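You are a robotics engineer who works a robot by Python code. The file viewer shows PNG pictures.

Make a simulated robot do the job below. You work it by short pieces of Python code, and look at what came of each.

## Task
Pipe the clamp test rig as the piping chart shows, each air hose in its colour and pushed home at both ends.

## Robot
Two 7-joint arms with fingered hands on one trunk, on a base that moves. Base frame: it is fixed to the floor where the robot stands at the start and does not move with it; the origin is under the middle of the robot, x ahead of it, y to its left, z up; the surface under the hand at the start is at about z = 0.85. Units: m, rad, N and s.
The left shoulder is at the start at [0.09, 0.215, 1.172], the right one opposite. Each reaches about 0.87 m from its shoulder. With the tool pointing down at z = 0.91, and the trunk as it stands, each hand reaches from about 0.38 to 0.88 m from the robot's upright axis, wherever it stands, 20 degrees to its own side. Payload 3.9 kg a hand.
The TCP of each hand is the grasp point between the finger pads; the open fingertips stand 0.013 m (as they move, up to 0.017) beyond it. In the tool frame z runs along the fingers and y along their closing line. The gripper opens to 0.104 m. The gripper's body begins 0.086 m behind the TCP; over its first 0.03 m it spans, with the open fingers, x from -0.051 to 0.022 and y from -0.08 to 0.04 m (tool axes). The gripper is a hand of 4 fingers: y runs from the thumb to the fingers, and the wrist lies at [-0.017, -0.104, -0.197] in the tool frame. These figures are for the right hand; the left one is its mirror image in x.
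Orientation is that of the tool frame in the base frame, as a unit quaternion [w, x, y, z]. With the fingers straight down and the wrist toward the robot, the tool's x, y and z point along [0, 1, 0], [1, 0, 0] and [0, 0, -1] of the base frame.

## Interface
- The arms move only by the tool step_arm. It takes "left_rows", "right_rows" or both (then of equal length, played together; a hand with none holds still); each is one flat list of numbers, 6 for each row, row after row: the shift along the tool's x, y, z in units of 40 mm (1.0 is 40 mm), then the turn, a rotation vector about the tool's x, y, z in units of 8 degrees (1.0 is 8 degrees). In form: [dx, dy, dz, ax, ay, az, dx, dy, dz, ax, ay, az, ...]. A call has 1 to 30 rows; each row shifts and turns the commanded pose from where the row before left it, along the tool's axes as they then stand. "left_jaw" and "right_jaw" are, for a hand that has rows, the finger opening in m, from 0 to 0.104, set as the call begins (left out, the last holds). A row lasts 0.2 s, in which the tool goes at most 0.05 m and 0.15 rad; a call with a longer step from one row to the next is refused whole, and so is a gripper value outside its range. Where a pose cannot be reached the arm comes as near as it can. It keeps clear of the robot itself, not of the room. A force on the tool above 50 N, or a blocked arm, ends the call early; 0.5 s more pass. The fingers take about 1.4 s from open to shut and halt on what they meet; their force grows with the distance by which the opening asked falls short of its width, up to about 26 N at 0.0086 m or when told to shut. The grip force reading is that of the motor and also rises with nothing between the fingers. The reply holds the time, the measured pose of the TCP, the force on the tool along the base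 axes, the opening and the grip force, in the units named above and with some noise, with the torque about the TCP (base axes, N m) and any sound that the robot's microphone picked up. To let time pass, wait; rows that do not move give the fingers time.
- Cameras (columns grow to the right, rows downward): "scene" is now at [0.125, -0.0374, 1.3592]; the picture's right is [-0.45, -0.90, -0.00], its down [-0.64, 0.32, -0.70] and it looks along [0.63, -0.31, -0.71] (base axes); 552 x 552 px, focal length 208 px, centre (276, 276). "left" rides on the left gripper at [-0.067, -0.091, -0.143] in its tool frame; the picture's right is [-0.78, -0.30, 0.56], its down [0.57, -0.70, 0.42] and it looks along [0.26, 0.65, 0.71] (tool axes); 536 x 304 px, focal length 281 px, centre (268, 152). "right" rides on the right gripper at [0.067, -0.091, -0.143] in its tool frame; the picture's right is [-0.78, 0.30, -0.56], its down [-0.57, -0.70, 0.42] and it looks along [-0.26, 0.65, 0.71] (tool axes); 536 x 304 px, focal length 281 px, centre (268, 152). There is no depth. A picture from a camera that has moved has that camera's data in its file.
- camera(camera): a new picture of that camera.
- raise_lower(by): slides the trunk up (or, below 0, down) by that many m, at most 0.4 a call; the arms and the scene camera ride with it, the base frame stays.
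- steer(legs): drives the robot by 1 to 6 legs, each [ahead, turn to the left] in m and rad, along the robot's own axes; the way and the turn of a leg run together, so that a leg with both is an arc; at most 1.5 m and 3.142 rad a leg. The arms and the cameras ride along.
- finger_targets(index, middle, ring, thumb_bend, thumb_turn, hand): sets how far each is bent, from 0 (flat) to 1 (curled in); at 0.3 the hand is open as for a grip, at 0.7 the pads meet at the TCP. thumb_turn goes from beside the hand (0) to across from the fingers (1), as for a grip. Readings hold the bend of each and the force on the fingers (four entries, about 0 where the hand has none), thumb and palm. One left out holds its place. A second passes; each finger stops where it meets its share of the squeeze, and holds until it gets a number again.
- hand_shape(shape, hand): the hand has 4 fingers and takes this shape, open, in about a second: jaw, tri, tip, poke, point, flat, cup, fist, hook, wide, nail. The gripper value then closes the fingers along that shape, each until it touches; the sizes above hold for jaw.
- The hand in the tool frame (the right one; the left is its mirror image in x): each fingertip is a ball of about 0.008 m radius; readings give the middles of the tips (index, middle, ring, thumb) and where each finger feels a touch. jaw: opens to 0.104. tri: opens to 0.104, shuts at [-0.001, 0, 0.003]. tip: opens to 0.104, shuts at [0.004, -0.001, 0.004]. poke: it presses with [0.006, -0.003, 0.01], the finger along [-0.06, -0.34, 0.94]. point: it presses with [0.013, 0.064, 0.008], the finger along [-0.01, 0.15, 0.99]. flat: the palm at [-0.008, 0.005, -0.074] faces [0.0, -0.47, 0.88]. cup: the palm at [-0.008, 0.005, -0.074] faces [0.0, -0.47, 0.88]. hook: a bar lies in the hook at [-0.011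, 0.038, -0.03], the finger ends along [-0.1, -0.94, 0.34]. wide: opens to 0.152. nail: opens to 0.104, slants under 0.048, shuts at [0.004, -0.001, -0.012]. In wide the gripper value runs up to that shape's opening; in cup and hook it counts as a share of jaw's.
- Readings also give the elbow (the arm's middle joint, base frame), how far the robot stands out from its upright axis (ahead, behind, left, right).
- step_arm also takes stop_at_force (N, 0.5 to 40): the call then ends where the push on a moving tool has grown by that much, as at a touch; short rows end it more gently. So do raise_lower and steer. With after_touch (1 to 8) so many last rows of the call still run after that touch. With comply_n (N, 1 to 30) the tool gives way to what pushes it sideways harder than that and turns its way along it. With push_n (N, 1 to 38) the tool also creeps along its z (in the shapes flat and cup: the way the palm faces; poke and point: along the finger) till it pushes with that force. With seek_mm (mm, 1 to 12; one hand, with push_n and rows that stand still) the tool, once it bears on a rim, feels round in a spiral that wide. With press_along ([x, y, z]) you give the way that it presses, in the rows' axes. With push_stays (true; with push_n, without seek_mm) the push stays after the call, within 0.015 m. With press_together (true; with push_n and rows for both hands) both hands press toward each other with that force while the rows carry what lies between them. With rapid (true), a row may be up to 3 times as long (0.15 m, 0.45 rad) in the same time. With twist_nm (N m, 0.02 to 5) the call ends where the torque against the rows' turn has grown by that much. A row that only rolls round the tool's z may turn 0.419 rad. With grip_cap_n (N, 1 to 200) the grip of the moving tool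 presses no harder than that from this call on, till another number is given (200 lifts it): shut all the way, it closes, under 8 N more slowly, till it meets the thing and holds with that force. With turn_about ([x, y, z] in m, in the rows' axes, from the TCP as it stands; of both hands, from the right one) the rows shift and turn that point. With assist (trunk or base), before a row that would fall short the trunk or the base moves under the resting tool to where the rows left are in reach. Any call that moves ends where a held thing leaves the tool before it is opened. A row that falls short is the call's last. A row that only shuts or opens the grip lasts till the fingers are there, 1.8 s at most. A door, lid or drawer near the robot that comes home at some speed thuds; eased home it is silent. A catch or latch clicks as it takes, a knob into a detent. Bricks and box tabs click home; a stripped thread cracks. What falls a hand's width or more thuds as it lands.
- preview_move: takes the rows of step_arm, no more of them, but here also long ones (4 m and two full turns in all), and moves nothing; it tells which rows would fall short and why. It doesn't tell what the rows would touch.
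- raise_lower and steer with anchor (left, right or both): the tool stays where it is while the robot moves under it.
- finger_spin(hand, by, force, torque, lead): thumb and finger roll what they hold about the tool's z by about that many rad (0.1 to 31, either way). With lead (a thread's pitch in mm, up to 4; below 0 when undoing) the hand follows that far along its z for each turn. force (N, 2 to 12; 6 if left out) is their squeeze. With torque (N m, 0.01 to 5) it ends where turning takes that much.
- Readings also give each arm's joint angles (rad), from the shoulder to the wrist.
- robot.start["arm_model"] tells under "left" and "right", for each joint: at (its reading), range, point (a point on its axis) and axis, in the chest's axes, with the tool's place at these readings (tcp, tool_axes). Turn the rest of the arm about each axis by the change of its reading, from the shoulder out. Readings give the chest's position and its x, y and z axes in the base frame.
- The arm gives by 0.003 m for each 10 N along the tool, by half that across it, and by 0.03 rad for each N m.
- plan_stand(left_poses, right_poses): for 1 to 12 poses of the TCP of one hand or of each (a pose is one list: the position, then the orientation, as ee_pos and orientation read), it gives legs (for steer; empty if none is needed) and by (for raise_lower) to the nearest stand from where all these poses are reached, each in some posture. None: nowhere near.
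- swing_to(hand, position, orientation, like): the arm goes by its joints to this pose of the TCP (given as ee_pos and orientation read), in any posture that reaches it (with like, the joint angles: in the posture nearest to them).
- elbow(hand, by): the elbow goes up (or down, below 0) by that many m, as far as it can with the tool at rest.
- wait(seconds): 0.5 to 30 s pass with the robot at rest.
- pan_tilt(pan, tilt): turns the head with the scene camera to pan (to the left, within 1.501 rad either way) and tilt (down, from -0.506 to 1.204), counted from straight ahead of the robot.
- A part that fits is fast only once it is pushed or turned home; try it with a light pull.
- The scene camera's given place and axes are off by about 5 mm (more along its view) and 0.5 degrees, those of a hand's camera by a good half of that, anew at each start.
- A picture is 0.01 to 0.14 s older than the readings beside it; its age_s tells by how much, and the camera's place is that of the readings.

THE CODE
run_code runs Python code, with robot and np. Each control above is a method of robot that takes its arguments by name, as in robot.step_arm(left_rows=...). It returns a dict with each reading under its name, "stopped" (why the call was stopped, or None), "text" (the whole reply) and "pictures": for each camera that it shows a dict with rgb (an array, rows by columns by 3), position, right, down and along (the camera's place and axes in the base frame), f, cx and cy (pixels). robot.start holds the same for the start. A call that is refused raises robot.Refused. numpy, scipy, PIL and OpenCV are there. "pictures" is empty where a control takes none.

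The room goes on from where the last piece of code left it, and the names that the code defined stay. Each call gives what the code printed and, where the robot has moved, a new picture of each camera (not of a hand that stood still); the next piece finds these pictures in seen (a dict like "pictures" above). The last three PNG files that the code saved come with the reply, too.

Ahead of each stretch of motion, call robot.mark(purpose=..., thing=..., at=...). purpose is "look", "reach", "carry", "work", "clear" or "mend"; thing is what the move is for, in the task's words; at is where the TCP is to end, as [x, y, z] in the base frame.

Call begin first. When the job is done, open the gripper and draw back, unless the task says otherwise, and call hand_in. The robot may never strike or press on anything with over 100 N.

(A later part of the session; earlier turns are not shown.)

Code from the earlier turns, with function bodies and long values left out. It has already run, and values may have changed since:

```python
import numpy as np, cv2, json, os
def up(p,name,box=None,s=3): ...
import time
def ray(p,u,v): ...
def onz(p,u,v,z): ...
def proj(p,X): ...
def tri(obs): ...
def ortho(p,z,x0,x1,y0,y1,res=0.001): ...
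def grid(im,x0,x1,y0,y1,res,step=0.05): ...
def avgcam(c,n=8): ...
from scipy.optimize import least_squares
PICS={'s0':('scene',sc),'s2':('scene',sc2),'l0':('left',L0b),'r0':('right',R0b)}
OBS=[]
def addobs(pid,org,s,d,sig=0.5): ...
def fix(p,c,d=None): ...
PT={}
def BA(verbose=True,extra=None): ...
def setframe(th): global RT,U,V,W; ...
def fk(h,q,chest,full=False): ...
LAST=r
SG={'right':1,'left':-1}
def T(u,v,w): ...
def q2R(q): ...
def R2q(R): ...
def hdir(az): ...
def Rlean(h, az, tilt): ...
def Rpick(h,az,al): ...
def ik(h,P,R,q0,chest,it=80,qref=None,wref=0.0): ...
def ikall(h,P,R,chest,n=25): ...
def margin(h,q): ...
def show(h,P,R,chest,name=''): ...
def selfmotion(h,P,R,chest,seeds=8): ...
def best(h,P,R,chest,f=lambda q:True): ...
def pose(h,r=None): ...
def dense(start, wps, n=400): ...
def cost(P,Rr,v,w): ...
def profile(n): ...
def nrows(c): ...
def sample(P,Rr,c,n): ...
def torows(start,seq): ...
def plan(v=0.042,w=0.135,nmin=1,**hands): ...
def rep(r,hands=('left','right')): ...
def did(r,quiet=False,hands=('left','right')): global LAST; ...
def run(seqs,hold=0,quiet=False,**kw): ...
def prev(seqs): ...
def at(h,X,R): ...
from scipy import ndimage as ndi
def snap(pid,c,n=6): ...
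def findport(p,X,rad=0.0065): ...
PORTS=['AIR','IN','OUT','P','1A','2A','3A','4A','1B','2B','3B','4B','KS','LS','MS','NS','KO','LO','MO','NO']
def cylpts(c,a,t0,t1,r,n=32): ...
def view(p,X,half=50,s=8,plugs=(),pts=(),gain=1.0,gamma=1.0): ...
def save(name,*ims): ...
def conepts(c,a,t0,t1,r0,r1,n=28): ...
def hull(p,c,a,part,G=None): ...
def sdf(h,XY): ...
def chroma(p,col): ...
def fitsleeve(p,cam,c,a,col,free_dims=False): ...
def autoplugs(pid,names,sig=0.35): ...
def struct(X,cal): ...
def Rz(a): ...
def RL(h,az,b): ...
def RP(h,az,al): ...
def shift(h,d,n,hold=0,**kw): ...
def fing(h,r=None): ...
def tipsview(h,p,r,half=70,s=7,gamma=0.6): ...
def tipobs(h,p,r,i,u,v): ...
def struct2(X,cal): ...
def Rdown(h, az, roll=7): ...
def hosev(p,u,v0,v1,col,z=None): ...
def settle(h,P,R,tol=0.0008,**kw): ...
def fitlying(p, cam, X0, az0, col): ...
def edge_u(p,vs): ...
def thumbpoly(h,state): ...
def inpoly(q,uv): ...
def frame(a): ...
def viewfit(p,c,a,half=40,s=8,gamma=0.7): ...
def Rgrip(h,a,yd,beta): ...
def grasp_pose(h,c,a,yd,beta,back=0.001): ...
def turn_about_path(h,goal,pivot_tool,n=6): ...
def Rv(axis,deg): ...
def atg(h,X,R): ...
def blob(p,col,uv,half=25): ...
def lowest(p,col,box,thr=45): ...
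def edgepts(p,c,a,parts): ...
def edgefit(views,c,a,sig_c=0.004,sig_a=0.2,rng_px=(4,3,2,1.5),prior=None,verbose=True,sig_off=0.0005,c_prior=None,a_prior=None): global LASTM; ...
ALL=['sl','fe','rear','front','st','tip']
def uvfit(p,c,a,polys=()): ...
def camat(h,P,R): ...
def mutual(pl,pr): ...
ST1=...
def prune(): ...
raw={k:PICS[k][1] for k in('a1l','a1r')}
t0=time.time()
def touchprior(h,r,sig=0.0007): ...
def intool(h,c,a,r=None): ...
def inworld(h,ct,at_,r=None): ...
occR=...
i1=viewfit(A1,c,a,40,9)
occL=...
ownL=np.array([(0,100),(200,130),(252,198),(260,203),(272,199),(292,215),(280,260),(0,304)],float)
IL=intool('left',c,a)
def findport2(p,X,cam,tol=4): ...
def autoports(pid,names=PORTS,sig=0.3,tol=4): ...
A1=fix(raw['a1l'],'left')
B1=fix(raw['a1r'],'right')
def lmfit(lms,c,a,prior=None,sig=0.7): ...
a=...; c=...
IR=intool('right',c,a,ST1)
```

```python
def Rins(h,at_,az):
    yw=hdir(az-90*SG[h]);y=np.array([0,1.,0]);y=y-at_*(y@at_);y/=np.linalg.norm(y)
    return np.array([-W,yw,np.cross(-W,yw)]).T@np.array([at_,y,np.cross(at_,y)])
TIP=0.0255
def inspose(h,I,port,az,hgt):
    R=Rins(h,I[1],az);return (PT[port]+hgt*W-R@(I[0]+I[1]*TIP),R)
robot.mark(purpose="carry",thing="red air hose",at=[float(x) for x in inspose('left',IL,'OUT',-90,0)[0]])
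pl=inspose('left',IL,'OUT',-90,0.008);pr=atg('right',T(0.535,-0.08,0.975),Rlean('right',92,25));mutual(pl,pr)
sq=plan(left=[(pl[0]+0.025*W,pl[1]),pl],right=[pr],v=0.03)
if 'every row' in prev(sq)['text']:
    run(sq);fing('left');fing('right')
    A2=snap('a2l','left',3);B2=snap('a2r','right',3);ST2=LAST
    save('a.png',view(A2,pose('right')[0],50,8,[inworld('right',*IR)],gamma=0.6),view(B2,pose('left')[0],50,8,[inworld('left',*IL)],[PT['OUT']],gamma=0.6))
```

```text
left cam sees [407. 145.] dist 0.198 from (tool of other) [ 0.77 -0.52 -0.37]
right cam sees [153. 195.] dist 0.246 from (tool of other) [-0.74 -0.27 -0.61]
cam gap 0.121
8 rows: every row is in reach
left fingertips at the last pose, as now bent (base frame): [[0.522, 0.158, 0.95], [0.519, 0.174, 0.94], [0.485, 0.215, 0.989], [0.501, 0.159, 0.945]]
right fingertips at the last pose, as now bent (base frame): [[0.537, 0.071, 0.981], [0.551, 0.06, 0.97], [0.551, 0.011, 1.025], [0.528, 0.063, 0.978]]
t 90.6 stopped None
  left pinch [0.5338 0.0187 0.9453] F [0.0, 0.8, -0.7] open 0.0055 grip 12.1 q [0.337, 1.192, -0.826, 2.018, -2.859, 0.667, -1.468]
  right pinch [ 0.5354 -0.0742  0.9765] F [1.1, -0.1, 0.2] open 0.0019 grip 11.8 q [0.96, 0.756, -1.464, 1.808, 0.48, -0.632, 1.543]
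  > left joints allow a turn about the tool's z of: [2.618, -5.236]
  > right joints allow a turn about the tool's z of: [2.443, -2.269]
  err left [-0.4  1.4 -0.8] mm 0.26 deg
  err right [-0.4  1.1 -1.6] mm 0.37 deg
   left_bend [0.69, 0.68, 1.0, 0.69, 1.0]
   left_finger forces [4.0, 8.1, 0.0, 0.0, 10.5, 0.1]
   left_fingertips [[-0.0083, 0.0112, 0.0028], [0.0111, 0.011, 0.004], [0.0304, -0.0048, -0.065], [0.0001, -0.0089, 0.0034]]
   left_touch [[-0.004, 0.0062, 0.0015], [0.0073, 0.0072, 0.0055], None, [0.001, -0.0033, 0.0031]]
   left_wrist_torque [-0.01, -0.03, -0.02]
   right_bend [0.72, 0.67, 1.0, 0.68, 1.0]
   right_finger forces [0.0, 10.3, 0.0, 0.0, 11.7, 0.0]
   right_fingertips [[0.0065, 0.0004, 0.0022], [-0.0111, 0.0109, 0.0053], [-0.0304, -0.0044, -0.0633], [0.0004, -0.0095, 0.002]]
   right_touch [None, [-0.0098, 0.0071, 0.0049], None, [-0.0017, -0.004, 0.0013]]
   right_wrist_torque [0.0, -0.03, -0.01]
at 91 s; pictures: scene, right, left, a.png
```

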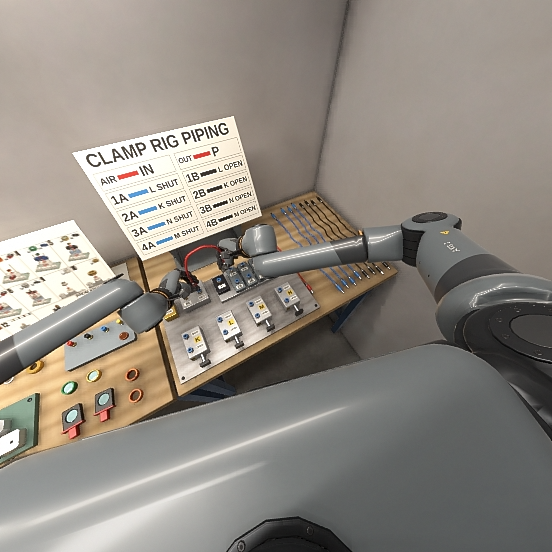

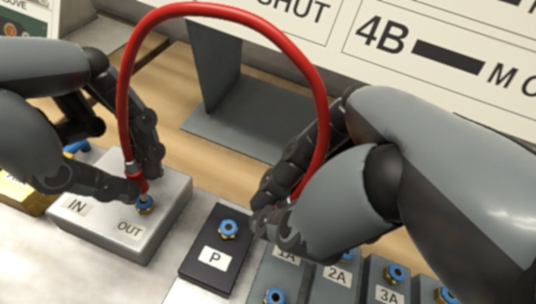

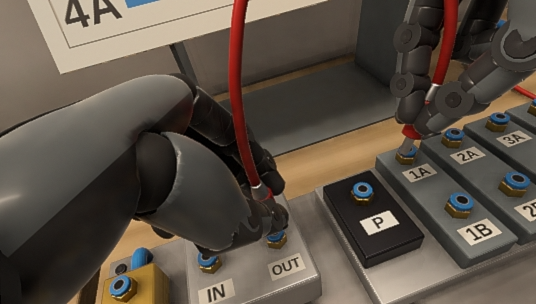

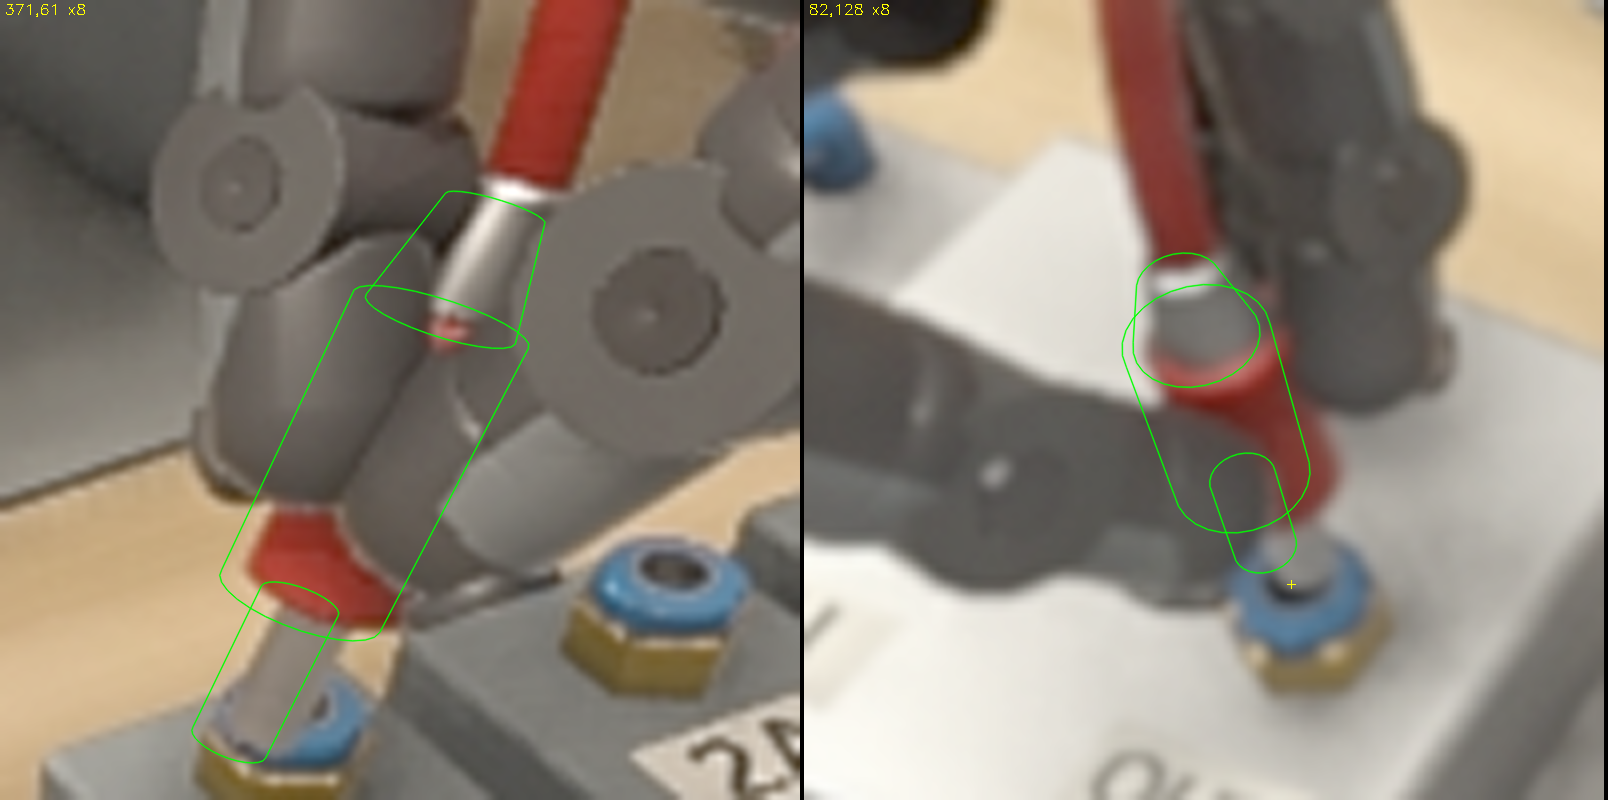

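```python
def refine(p,cam,names=PORTS,tol=4,verbose=True):
    ob=[(n,findport2(p,PT[n],cam,tol)) for n in names if n!='AIR' or AIROK];ob=[(n,uv) for n,uv in ob if uv is not None]
    if not ob: print('no ports');return p
    X=np.array([PT[n] for n,_ in ob]);UV=np.array([uv for _,uv in ob])
    def res(e): 
        r=((proj(fix(p,cam,e),X)-UV)/0.4).ravel();return np.r_[np.sign(r)*np.sqrt(2*np.log1p(r*r/2)),e/np.r_[[0.0007]*3,[0.002]*3]]
    e=least_squares(res,np.zeros(6),x_scale=1e-3).x;q=fix(p,cam,e)
    if verbose: print(cam,'pre',{n:(uv-proj(p,PT[n])).round(1).tolist() for n,uv in ob},'post max',np.abs(proj(q,X)-UV).max().round(1),'e',(e*1e3).round(1))
    return q
AIROK=False
autoports('a2l',tol=6);autoports('a2r',tol=4);raw.update({k:PICS[k][1] for k in('a2l','a2r')});BA(True,struct2);AIROK=True
for n in ('AIR','IN','OUT','P','1A','4B'): print(n,PT[n]@RT)
A2=refine(fix(raw['a2l'],'left'),'left');B2=refine(fix(raw['a2r'],'right'),'right');B1=refine(fix(raw['a1r'],'right'),'right');A1=refine(fix(raw['a1l'],'left'),'left')
def moved(p,h,r_then,r_now):
    # express an older picture in the frame in which hand h stands now
    P0,R0=pose(h,r_then);P1,R1=pose(h,r_now);M=R1@R0.T;q=dict(p);q['position']=P1+M@(p['position']-P0)
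    for k in('right','down','along'): q[k]=M@p[k]
    return q
occ2=[np.array([(82+(x-804)/8,128+y/8) for x,y in[(804,270),(1150,395),(1230,415),(1280,470),(1270,540),(1230,610),(804,610)]])]
c,a=inworld('left',*IL,ST2)
c,a=lmfit([(B2,-0.0205,(82+(1187-804)/8,128+268/8)),(B2,0.0255,(82+(1302-804)/8,128+560/8))],c,a,touchprior('left',ST2));print(intool('left',c,a,ST2))
B1m=moved(B1,'left',ST1,ST2)
c,a=edgefit([(B2,ALL,occ2,1),(A2,['fe','rear','neck'],[ownL],1),(B1m,ALL,occL,0.5)],c,a,sig_c=0.003,sig_a=0.2,prior=touchprior('left',ST2),rng_px=(3,2,1.5));print(intool('left',c,a,ST2),a@RT,'tip-port',(c+a*TIP-PT['OUT'])@RT)
save('a.png',viewfit(B2,c,a,30,9),viewfit(A2,c,a,30,9),viewfit(B1m,c,a,30,9))
```

```text
a2l {'AIR': [3.4, 1.4], 'P': [1.2, -0.3], '1B': [1.6, -1.0], '2B': [1.5, -1.1]}
a2r {'P': [0.4, 0.2], '3A': [1.0, 0.7]}
s0 rms 0.27 []
s2 rms 0.28 []
l0 rms 0.13 []
r0 rms 0.26 []
l1 rms 0.1 []
r1 rms 0.11 []
r2 rms 0.11 []
l2 rms 0.12 []
r3 rms 0.19 []
a1l rms 0.08 []
a1r rms 0.16 []
a2l rms 0.09 []
a2r rms 0.15 []
{'scene': array([-0.0053,  0.0004,  0.0003, -0.0164, -0.0003, -0.0026]), 'left': array([ 0.    ,  0.0042,  0.0041, -0.0002,  0.0055,  0.0014]), 'right': array([-0.0038, -0.0001,  0.0014,  0.0025,  0.0032, -0.003 ])}
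AIR [0.5429 0.1385 0.9028]
IN [0.5369 0.0738 0.908 ]
OUT [0.5369 0.024  0.9079]
P [ 0.5449 -0.0515  0.909 ]
1A [ 0.5671 -0.1065  0.9086]
4B [ 0.509  -0.2448  0.9086]
left pre {'AIR': [1.1, -0.1], 'P': [0.8, -0.3], '1B': [0.9, -0.5], '2B': [0.9, -0.6]} post max 0.1 e [-0.4  0.1 -0.1 -0.2 -0.7  1.1]
right pre {'P': [0.2, -0.1], '3A': [0.4, 0.3]} post max 0.1 e [-0.1  0.   0.2  0.1 -0.5 -0.4]
right pre {'P': [-0.4, 0.1], '4A': [-0.7, -0.1], '1B': [-0.6, -0.2], '4B': [-0.6, -0.2], 'LS': [-0.5, -0.1], 'MS': [-0.7, -0.4], 'KO': [-0.3, 0.4], 'LO': [-0.5, -0.1]} post max 0.4 e [ 0.5  0.1 -0.3  0.1  0.4  0.1]
left pre {'OUT': [0.0, 0.2], '3A': [0.1, 0.0], '4A': [0.1, -0.1], '2B': [0.2, 0.0], '3B': [0.2, -0.2], '4B': [0.2, -0.2], 'MS': [0.4, 0.1], 'NS': [0.2, -0.1], 'NO': [0.4, -0.2]} post max 0.1 e [-0.1  0.   0.2  0.  -0.   0.8]
lm res [-0.4  0.1 -0.2  0.1  0.3 -0.3 -0.   0.1  0.2 -0.5  0.2  0.6]
(array([0.0029, 0.0028, 0.005 ]), array([ 0.3765, -0.1444,  0.9151]))
fit n 107 rms 0.76 sd mm [0.3 0.3 0.6] deg [0.5 0.4] off [[0.8, 0.9, 0.0], [-0.6, -0.4, 0.2], [-0.5, -0.4, -0.1]]
(array([0.0029, 0.0023, 0.0045]), array([ 0.4099, -0.1208,  0.9041])) [-0.0074 -0.0618 -0.9981] tip-port [-0.0005 -0.0011  0.0082]
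at 91 s; pictures: a.png
```

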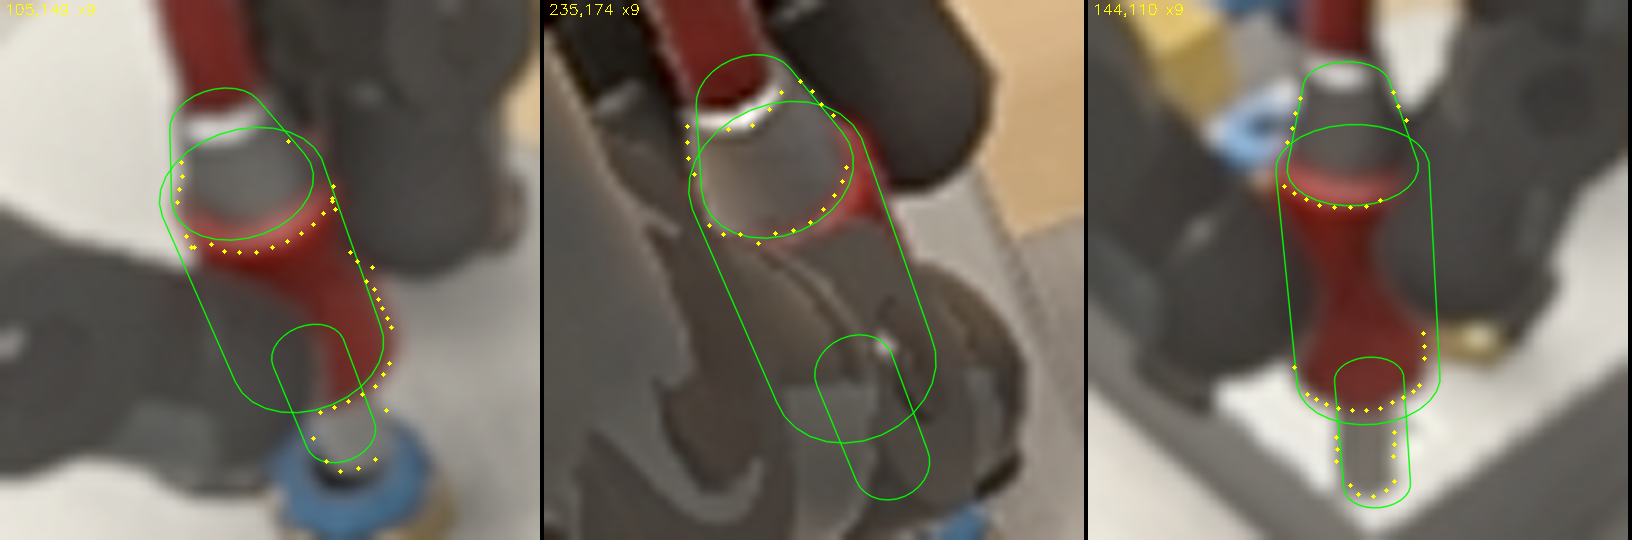

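```python
IL=(np.array([0.0029,0.0025,0.0047]),np.array([0.393,-0.132,0.91]));IL=(IL[0],IL[1]/np.linalg.norm(IL[1]))
def tipoff(h,I,port,r=None):
    c,a=inworld(h,*I,r);return ((c+a*TIP-PT[port])@RT*1e3).round(1)
robot.mark(purpose="work",thing="red air hose into port OUT",at=[float(x) for x in inspose('left',IL,'OUT',-90,-0.013)[0]])
pl=inspose('left',IL,'OUT',-90,0.003)
run({'left':[pl]});print(tipoff('left',IL,'OUT'))
o=tipoff('left',IL,'OUT')*1e-3
r=shift('left',-0.016*W,10,stop_at_force=3);print(tipoff('left',IL,'OUT'));fing('left')
B3=fix(avgcam('right',2),'right');save('a.png',view(B3,PT['OUT']+0.01*W,40,10,[inworld('left',*IL)],[PT['OUT']],gamma=0.6))
```

```text
t 91.2 stopped None
  left pinch [0.5326 0.0173 0.94  ] F [0.5, -1.0, 0.0] open 0.0055 grip 12.5 q [0.171, 1.04, -0.621, 2.009, -2.859, 0.782, -1.723]
  > left joints allow a turn about the tool's z of: [2.793, 0.0]
  err left [-1.4 -0.7  0.3] mm 0.26 deg
[-1.4 -0.6  3.3]
t 92.8 stopped stopped in row 6 (left hand): the force on the tool changed by as much as was asked; the commanded pose now lies on the row's line, as far along as the tool got
  left pinch [0.5335 0.0184 0.9356] F [-1.3, 0.8, 0.3] open 0.0054 grip 12.5 q [0.103, 0.976, -0.548, 1.995, -2.855, 0.778, -1.813]
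  > left joints allow a turn about the tool's z of: [2.793, 0.0]
  > stopped in row 6 (left hand): the force on the tool changed by as much as was asked; the commanded pose now lies on the row's line, as far along as the tool got
[-0.5  0.5 -1.1]
   left_bend [0.69, 0.68, 1.0, 0.69, 1.0]
   left_finger forces [4.1, 8.1, 0.0, 0.1, 11.0, 0.1]
   left_fingertips [[-0.0083, 0.0112, 0.0028], [0.0111, 0.011, 0.004], [0.0304, -0.0048, -0.065], [0.0001, -0.0089, 0.0034]]
   left_touch [[-0.0041, 0.0064, 0.0005], [0.0078, 0.0068, 0.005], None, [0.0011, -0.0041, 0.0023]]
   left_wrist_torque [-0.01, 0.02, -0.01]
at 93 s; pictures: scene, left, a.png
```

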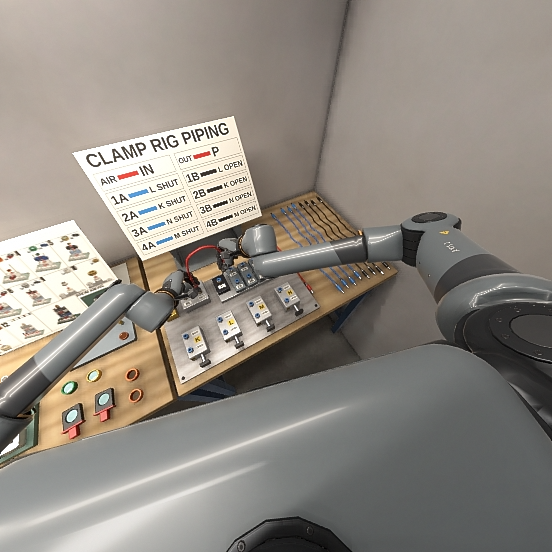

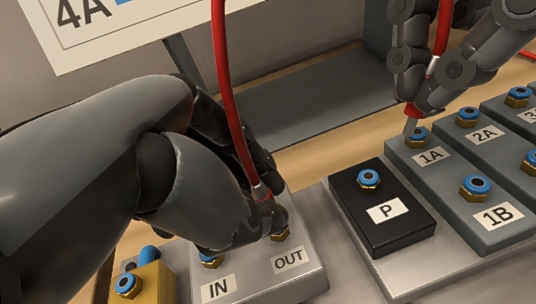

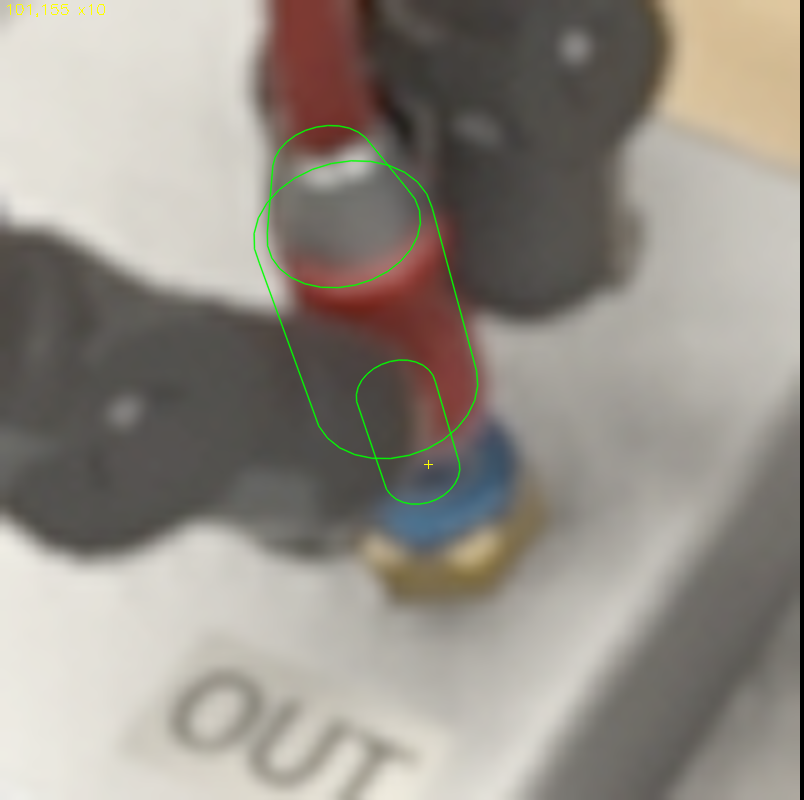

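```python
p,R=pose('left')
r=did(robot.step_arm(left_rows=[0.]*6*3,push_n=12,seek_mm=3,press_along=[float(x) for x in R.T@-W]),hands=('left',));print(tipoff('left',IL,'OUT'));fing('left');fing('right')
B3=fix(avgcam('right',2),'right');save('a.png',view(B3,PT['OUT']+0.01*W,40,10,[inworld('left',*IL)],[PT['OUT']],gamma=0.6))
```

```text
t 95.9 stopped stopped in row 3 (left hand): it sank and bears again, or is held from two sides; the commanded pose is now the measured one
  left pinch [0.5333 0.0173 0.93  ] F [-2.0, 0.5, 3.8] open 0.0061 grip 11.9 q [0.026, 0.888, -0.469, 1.976, -2.875, 0.757, -1.922]
  > left joints allow a turn about the tool's z of: [2.618, 0.0]
  > the left tool went since the first touch: [0.0005, -0.0005, -0.0044]
  > stopped in row 3 (left hand): it sank and bears again, or is held from two sides; the commanded pose is now the measured one
[-0.1 -0.7 -6.7]
   left_bend [0.68, 0.69, 1.0, 0.68, 1.0]
   left_finger forces [3.9, 9.7, 0.1, 0.0, 12.7, 0.1]
   left_fingertips [[-0.0083, 0.0117, 0.0035], [0.0113, 0.0107, 0.0033], [0.0304, -0.0048, -0.065], [-0.0005, -0.0086, 0.0022]]
   left_touch [[-0.0033, 0.0071, 0.0012], [0.0078, 0.0075, 0.0048], None, [0.0009, -0.0038, 0.0034]]
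   left_wrist_torque [-0.03, 0.01, 0.03]
   right_bend [0.72, 0.67, 1.0, 0.68, 1.0]
   right_finger forces [0.1, 10.4, 0.0, 0.0, 11.6, 0.0]
   right_fingertips [[0.0065, 0.0004, 0.0022], [-0.0111, 0.0109, 0.0053], [-0.0304, -0.0044, -0.0633], [0.0004, -0.0095, 0.002]]
   right_touch [None, [-0.0097, 0.0069, 0.0047], None, [-0.0007, -0.004, 0.0025]]
   right_wrist_torque [-0.04, 0.0, -0.02]
at 96 s; pictures: scene, left, a.png
```

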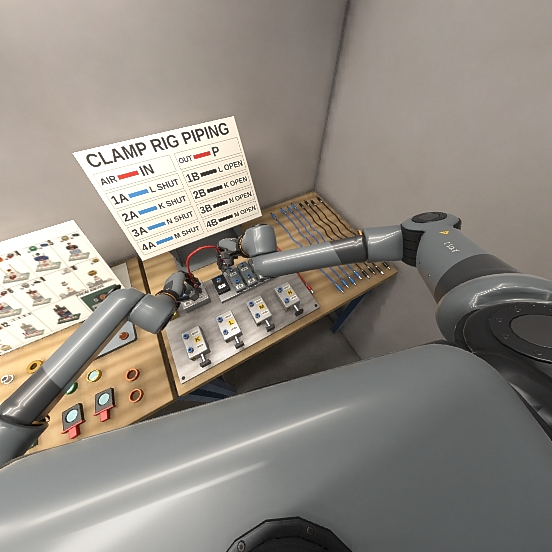

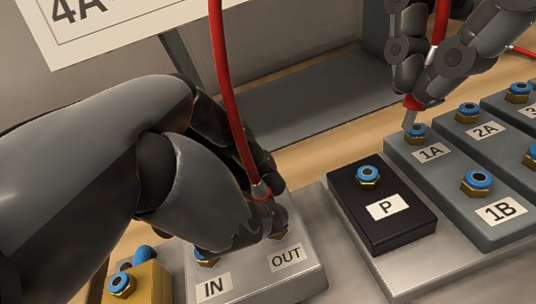

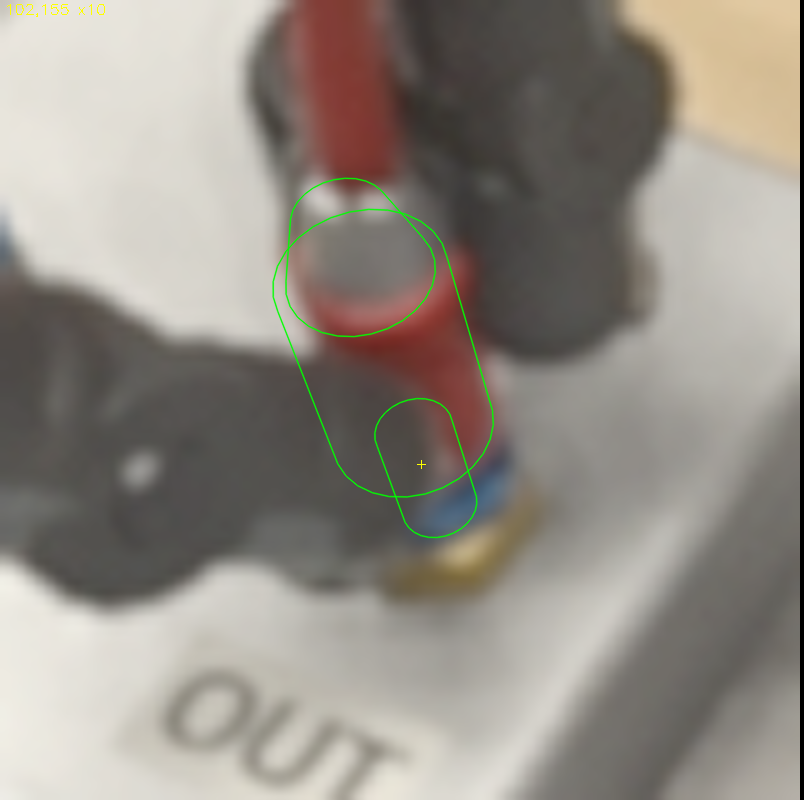

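```python
r=shift('left',-0.010*W-0.0007*U+0.0005*V,10,stop_at_force=16,grip_cap_n=20,left_jaw=0.0);print(tipoff('left',IL,'OUT'));fing('left')
B3=fix(avgcam('right',2),'right');save('a.png',view(B3,PT['OUT']+0.01*W,40,10,[inworld('left',*IL)],[PT['OUT']],gamma=0.6))
```

```text
t 98.3 stopped None
  left pinch [0.5336 0.0158 0.9263] F [-3.5, 1.4, 16.5] open 0.0057 grip 19.9 q [-0.079, 0.735, -0.339, 1.957, -2.857, 0.744, -2.133]
  > left joints allow a turn about the tool's z of: [2.618, 0.0]
[  0.5  -2.3 -10.3]
   left_bend [0.7, 0.68, 1.0, 0.69, 1.0]
   left_finger forces [7.3, 17.1, 0.1, 0.0, 22.2, 0.1]
   left_fingertips [[-0.0078, 0.01, 0.0032], [0.0113, 0.0107, 0.0033], [0.0304, -0.0048, -0.065], [-0.0013, -0.0077, 0.0024]]
   left_touch [[-0.0034, 0.0072, 0.001], [0.0084, 0.0065, 0.0061], None, [0.0011, -0.0034, 0.0029]]
   left_wrist_torque [0.12, -0.06, 0.0]
at 98 s; pictures: scene, a.png
```

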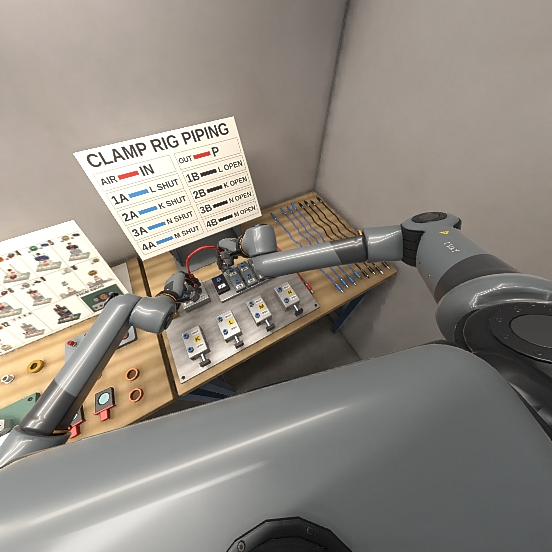

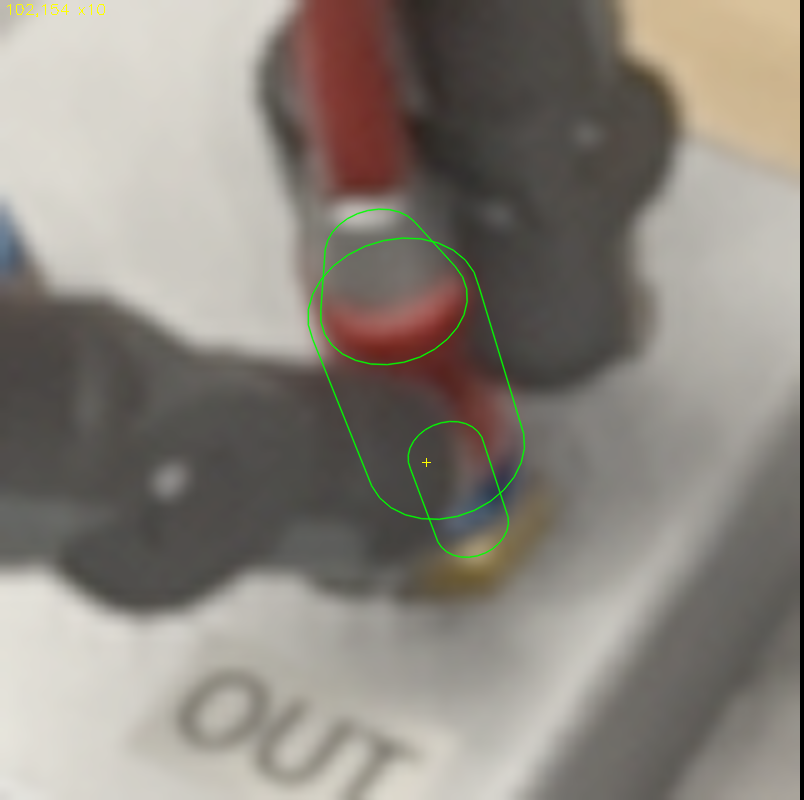

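```python
def Fb(h): return (np.array(LAST[h+'_force'])@RT).round(1)
r=shift('left',-0.0014*U+0.0014*V,2,hold=3);print(tipoff('left',IL,'OUT'),Fb('left'));fing('left')
B3=fix(avgcam('right',2),'right');A3=fix(avgcam('left',2),'left');save('a.png',view(B3,PT['OUT']+0.01*W,40,10,[inworld('left',*IL)],[PT['OUT']],gamma=0.6),view(A3,PT['OUT']+0.01*W,40,10,[inworld('left',*IL)],[PT['OUT']],gamma=0.6))
```

```text
t 99.3 stopped None
  left pinch [0.5332 0.0171 0.9272] F [-1.8, 1.1, 14.0] open 0.0059 grip 20.3 q [-0.082, 0.737, -0.339, 1.958, -2.857, 0.742, -2.133]
  > left joints allow a turn about the tool's z of: [2.618, 0.0]
[ 0.1 -0.8 -9.4] [-1.4  1.5 14. ]
   left_bend [0.7, 0.68, 1.0, 0.69, 1.0]
   left_finger forces [6.6, 17.6, 0.0, 0.1, 21.0, 0.0]
   left_fingertips [[-0.0072, 0.008, 0.0028], [0.0113, 0.0107, 0.0033], [0.0304, -0.0048, -0.065], [-0.0013, -0.0077, 0.0024]]
   left_touch [[-0.0052, 0.0068, -0.0006], [0.0085, 0.0084, 0.0056], None, [0.0015, -0.0034, 0.0017]]
   left_wrist_torque [0.08, 0.03, 0.03]
at 99 s; pictures: scene, a.png
```

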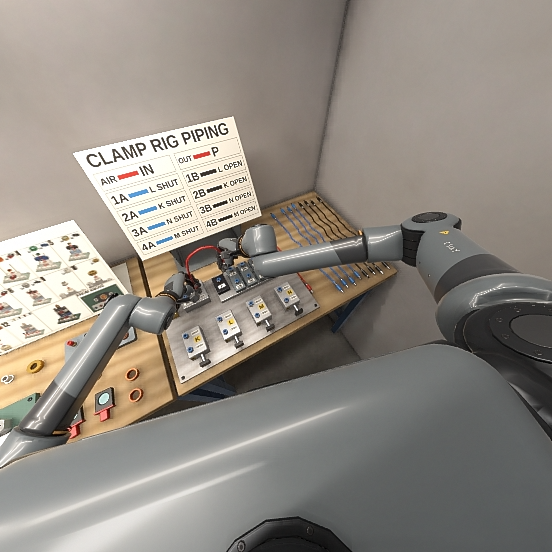

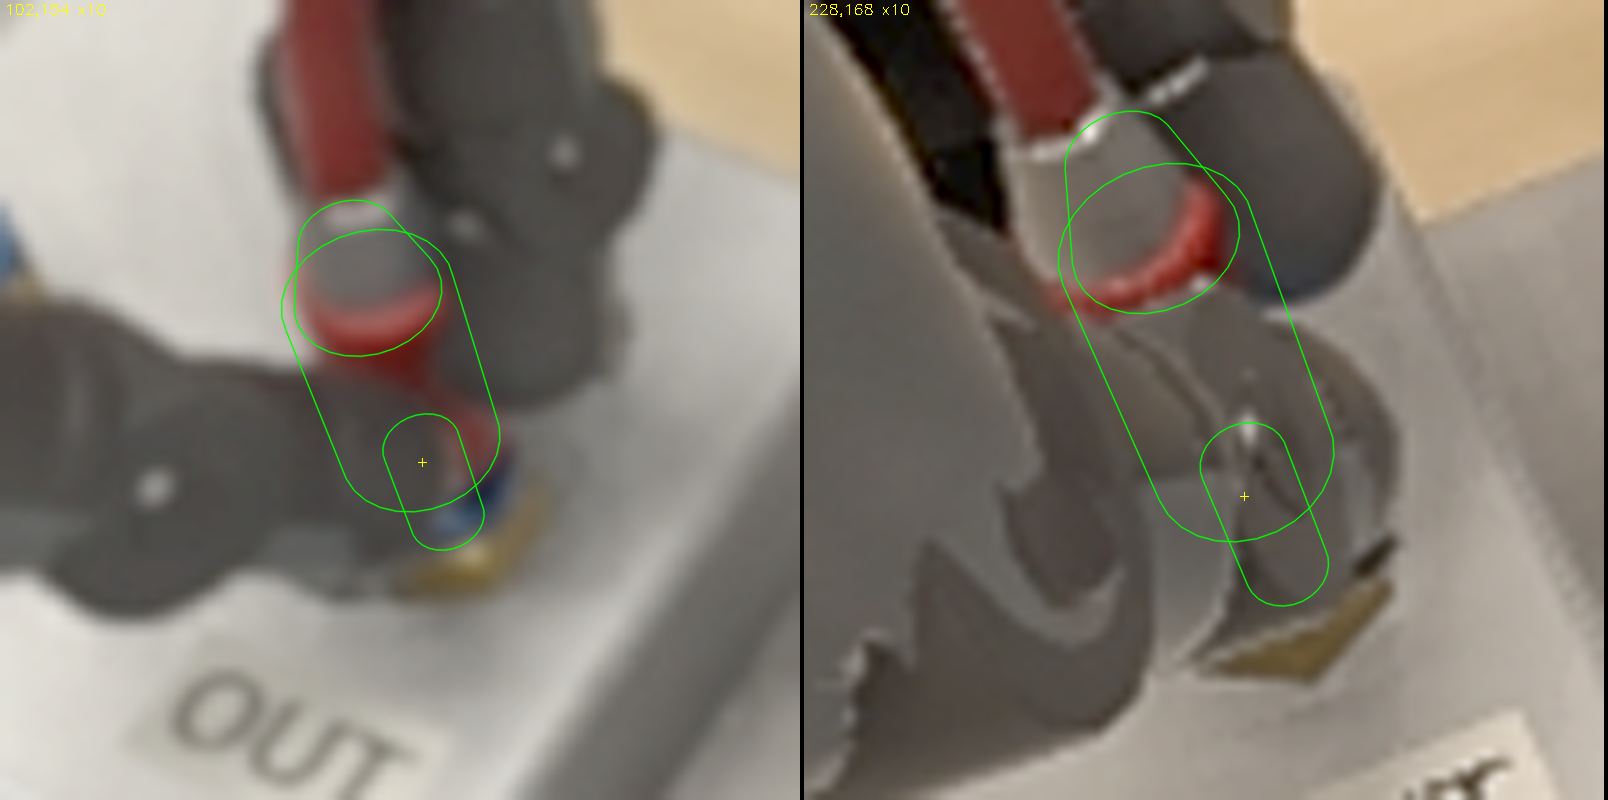

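```python
r=shift('left',-0.006*W-0.0008*U+0.001*V,4,stop_at_force=14);print(tipoff('left',IL,'OUT'),Fb('left'));fing('left')
B3=fix(avgcam('right',2),'right');A3=fix(avgcam('left',2),'left');save('a.png',view(B3,PT['OUT']+0.01*W,40,10,[inworld('left',*IL)],[PT['OUT']],gamma=0.6),view(A3,PT['OUT']+0.01*W,40,10,[inworld('left',*IL)],[PT['OUT']],gamma=0.6))
```

```text
t 100.4 stopped None
  left pinch [0.5323 0.0172 0.9231] F [-1.3, -0.4, 16.8] open 0.0063 grip 19.6 q [-0.093, 0.721, -0.333, 1.944, -2.861, 0.724, -2.152]
  > left joints allow a turn about the tool's z of: [2.618, 0.0]
  > heard: snap
[ -0.7  -1.  -13.5] [-1.4 -0.  16.8]
   left_bend [0.71, 0.68, 1.0, 0.69, 1.0]
   left_finger forces [6.1, 18.3, 0.1, 0.1, 21.6, 0.1]
   left_fingertips [[-0.0065, 0.008, 0.0021], [0.0115, 0.012, 0.0029], [0.0304, -0.0048, -0.065], [-0.0013, -0.0077, 0.0024]]
   left_touch [[-0.0042, 0.0087, -0.0005], [0.0078, 0.0071, 0.0063], None, [0.0005, -0.0024, 0.0014]]
   left_wrist_torque [0.06, -0.08, -0.04]
at 100 s; pictures: scene, left, a.png
```

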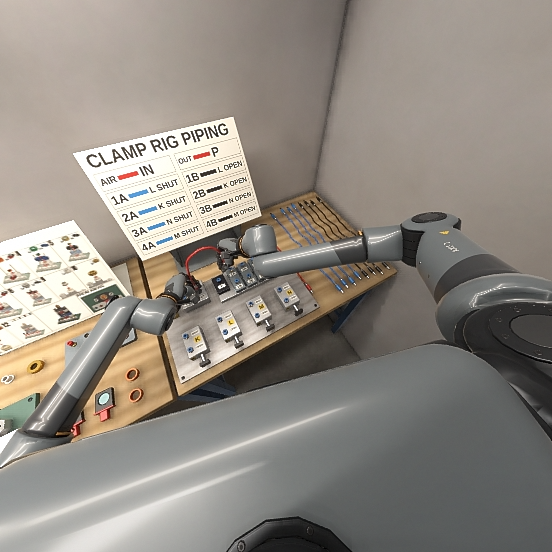

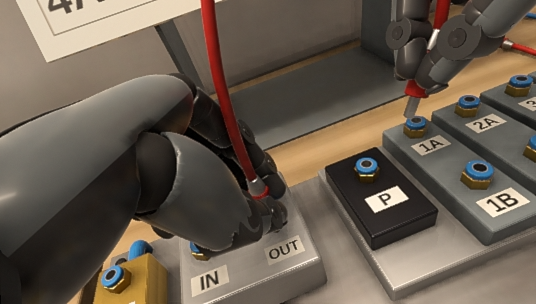

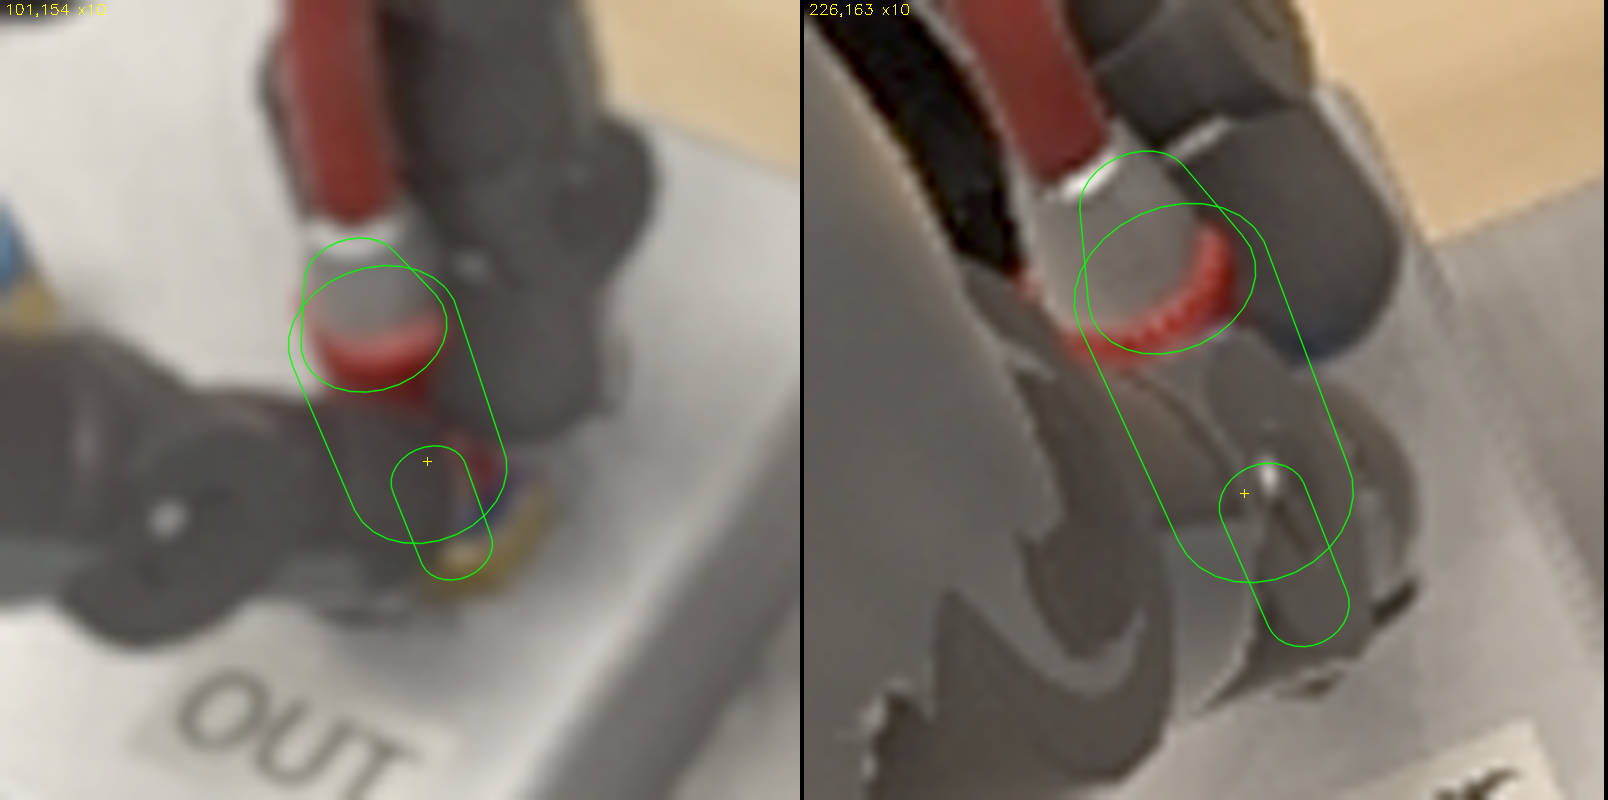

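```python
r=shift('left',0.0075*W,2,hold=2);print(tipoff('left',IL,'OUT'),Fb('left'));fing('right')
A3=refine(fix(avgcam('left',3),'left'),'left');B3=fix(avgcam('right',3),'right');ST3=LAST
save('a.png',view(A3,pose('right')[0],50,8,[inworld('right',*IR)],gamma=0.6),view(B3,pose('right')[0],40,10,[inworld('right',*IR)],gamma=0.6))
```

```text
t 101.3 stopped None
  left pinch [0.5319 0.0173 0.9236] F [0.1, -0.8, 5.3] open 0.0061 grip 20.0 q [-0.093, 0.723, -0.333, 1.953, -2.859, 0.74, -2.15]
  > left joints allow a turn about the tool's z of: [2.618, 0.0]
[ -1.3  -0.8 -13. ] [-0.1 -0.8  5.3]
   right_bend [0.72, 0.67, 1.0, 0.68, 1.0]
   right_finger forces [0.0, 10.3, 0.1, 0.0, 11.7, 0.0]
   right_fingertips [[0.0065, 0.0004, 0.0022], [-0.0111, 0.0109, 0.0053], [-0.0304, -0.0044, -0.0633], [0.0004, -0.0095, 0.002]]
   right_touch [None, [-0.0093, 0.0071, 0.0052], None, [-0.0007, -0.0038, 0.0013]]
   right_wrist_torque [0.01, 0.02, -0.02]
left pre {'AIR': [-0.8, 0.1], 'P': [-0.5, -0.3], '1B': [-0.4, -0.8]} post max 0.2 e [ 0.3  0.2  0.2 -0.   0.7  0.9]
at 101 s; pictures: scene, a.png
```

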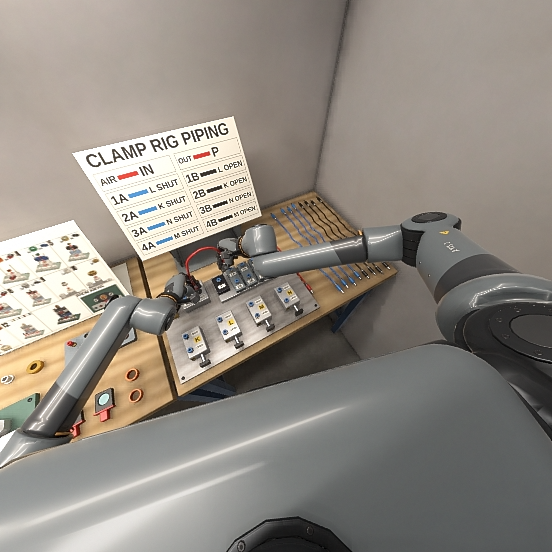

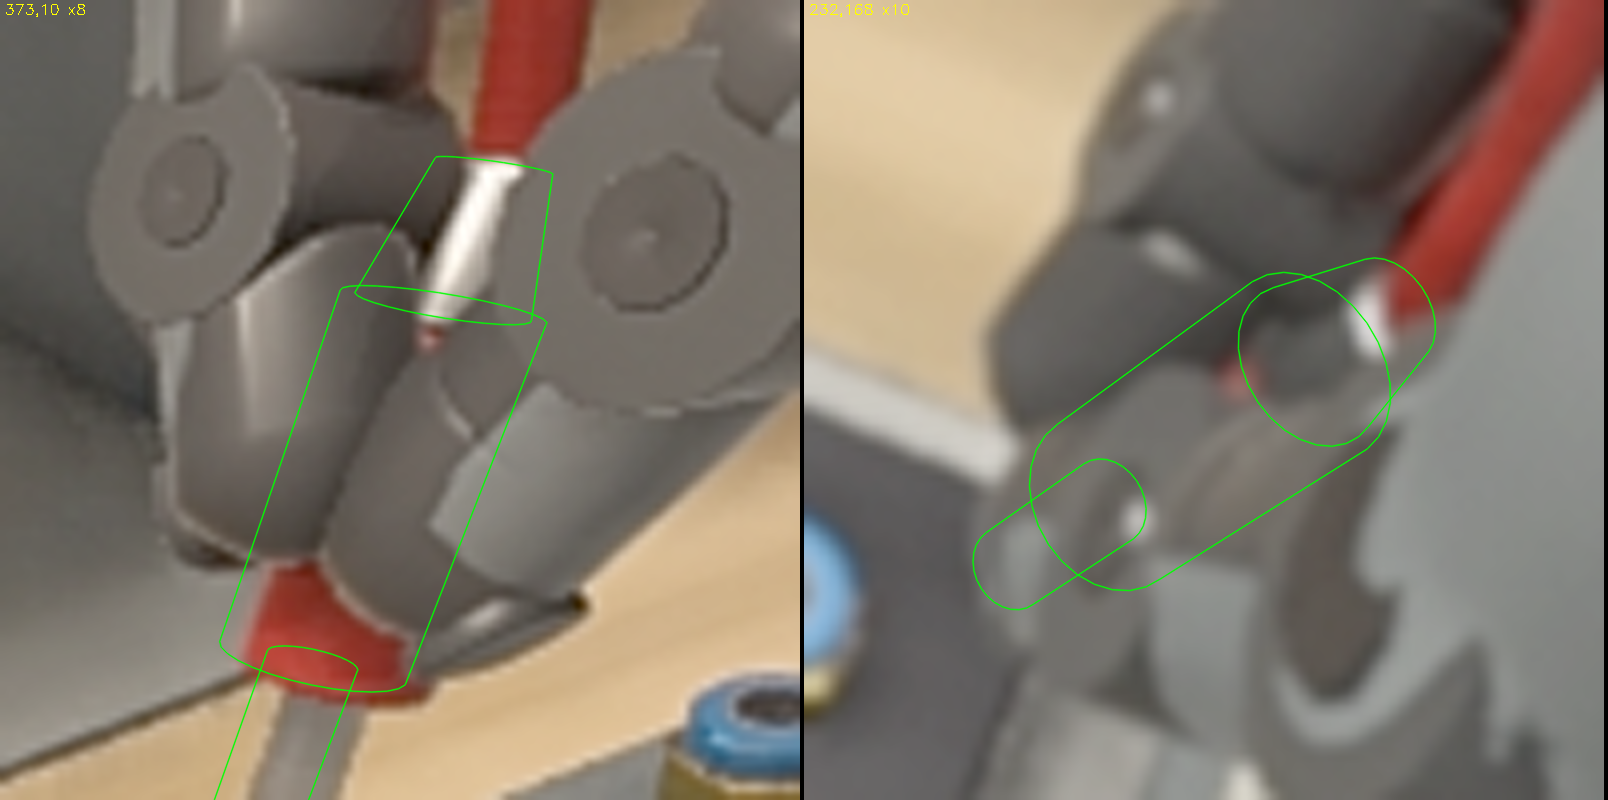

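```python
r=shift('left',0.0065*W,2,hold=2);print(tipoff('left',IL,'OUT'),Fb('left'))
A1m=moved(A1,'right',ST1,ST3);A2m=moved(A2,'right',ST2,ST3)
c,a=inworld('right',*IR,ST3)
c,a=lmfit([(A3,-0.0205,(373+502/8,10+160/8)),(A3,0.012,(373+335/8,10+680/8)),(A2m,-0.0205,(371+525/8,61+186/8)),(A2m,0.012,(371+325/8,61+597/8)),(A2m,0.0255,(371+258/8,61+735/8)),(A1m,0.012,(325+335/8,65+565/8)),(A1m,0.0255,(325+305/8,65+712/8)),(B3,-0.0205,(232+(1395-804)/10,168+312/10))],c,a,touchprior('right',ST3));IR=intool('right',c,a,ST3);print(IR)
save('a.png',view(A3,c,60,6,[(c,a)],gamma=0.6),view(A2m,c,50,6,[(c,a)],gamma=0.6),view(A1m,c,45,6,[(c,a)],gamma=0.6))
```

```text
t 102.2 stopped None
  left pinch [0.5318 0.0178 0.9231] F [0.4, -2.4, 0.0] open 0.0048 grip 20.1 q [-0.089, 0.728, -0.332, 1.957, -2.848, 0.75, -2.15]
  > left joints allow a turn about the tool's z of: [0.698, 0.0]
[ -1.7  -0.1 -13.6] [-0.2 -2.4  0. ]
lm res [ 0.7  0.8 -0.8 -3.5 -2.4  3.  -0.5 -0.1 -0.8  0.8  1.4  0.3  2.  -3.3  0.8  0.9  0.  -0.3 -0.1  0.   0.   1.2  1.7]
(array([-0.0048,  0.0019,  0.0064]), array([-0.0732, -0.0814,  0.994 ]))
at 102 s; pictures: scene, a.png
```

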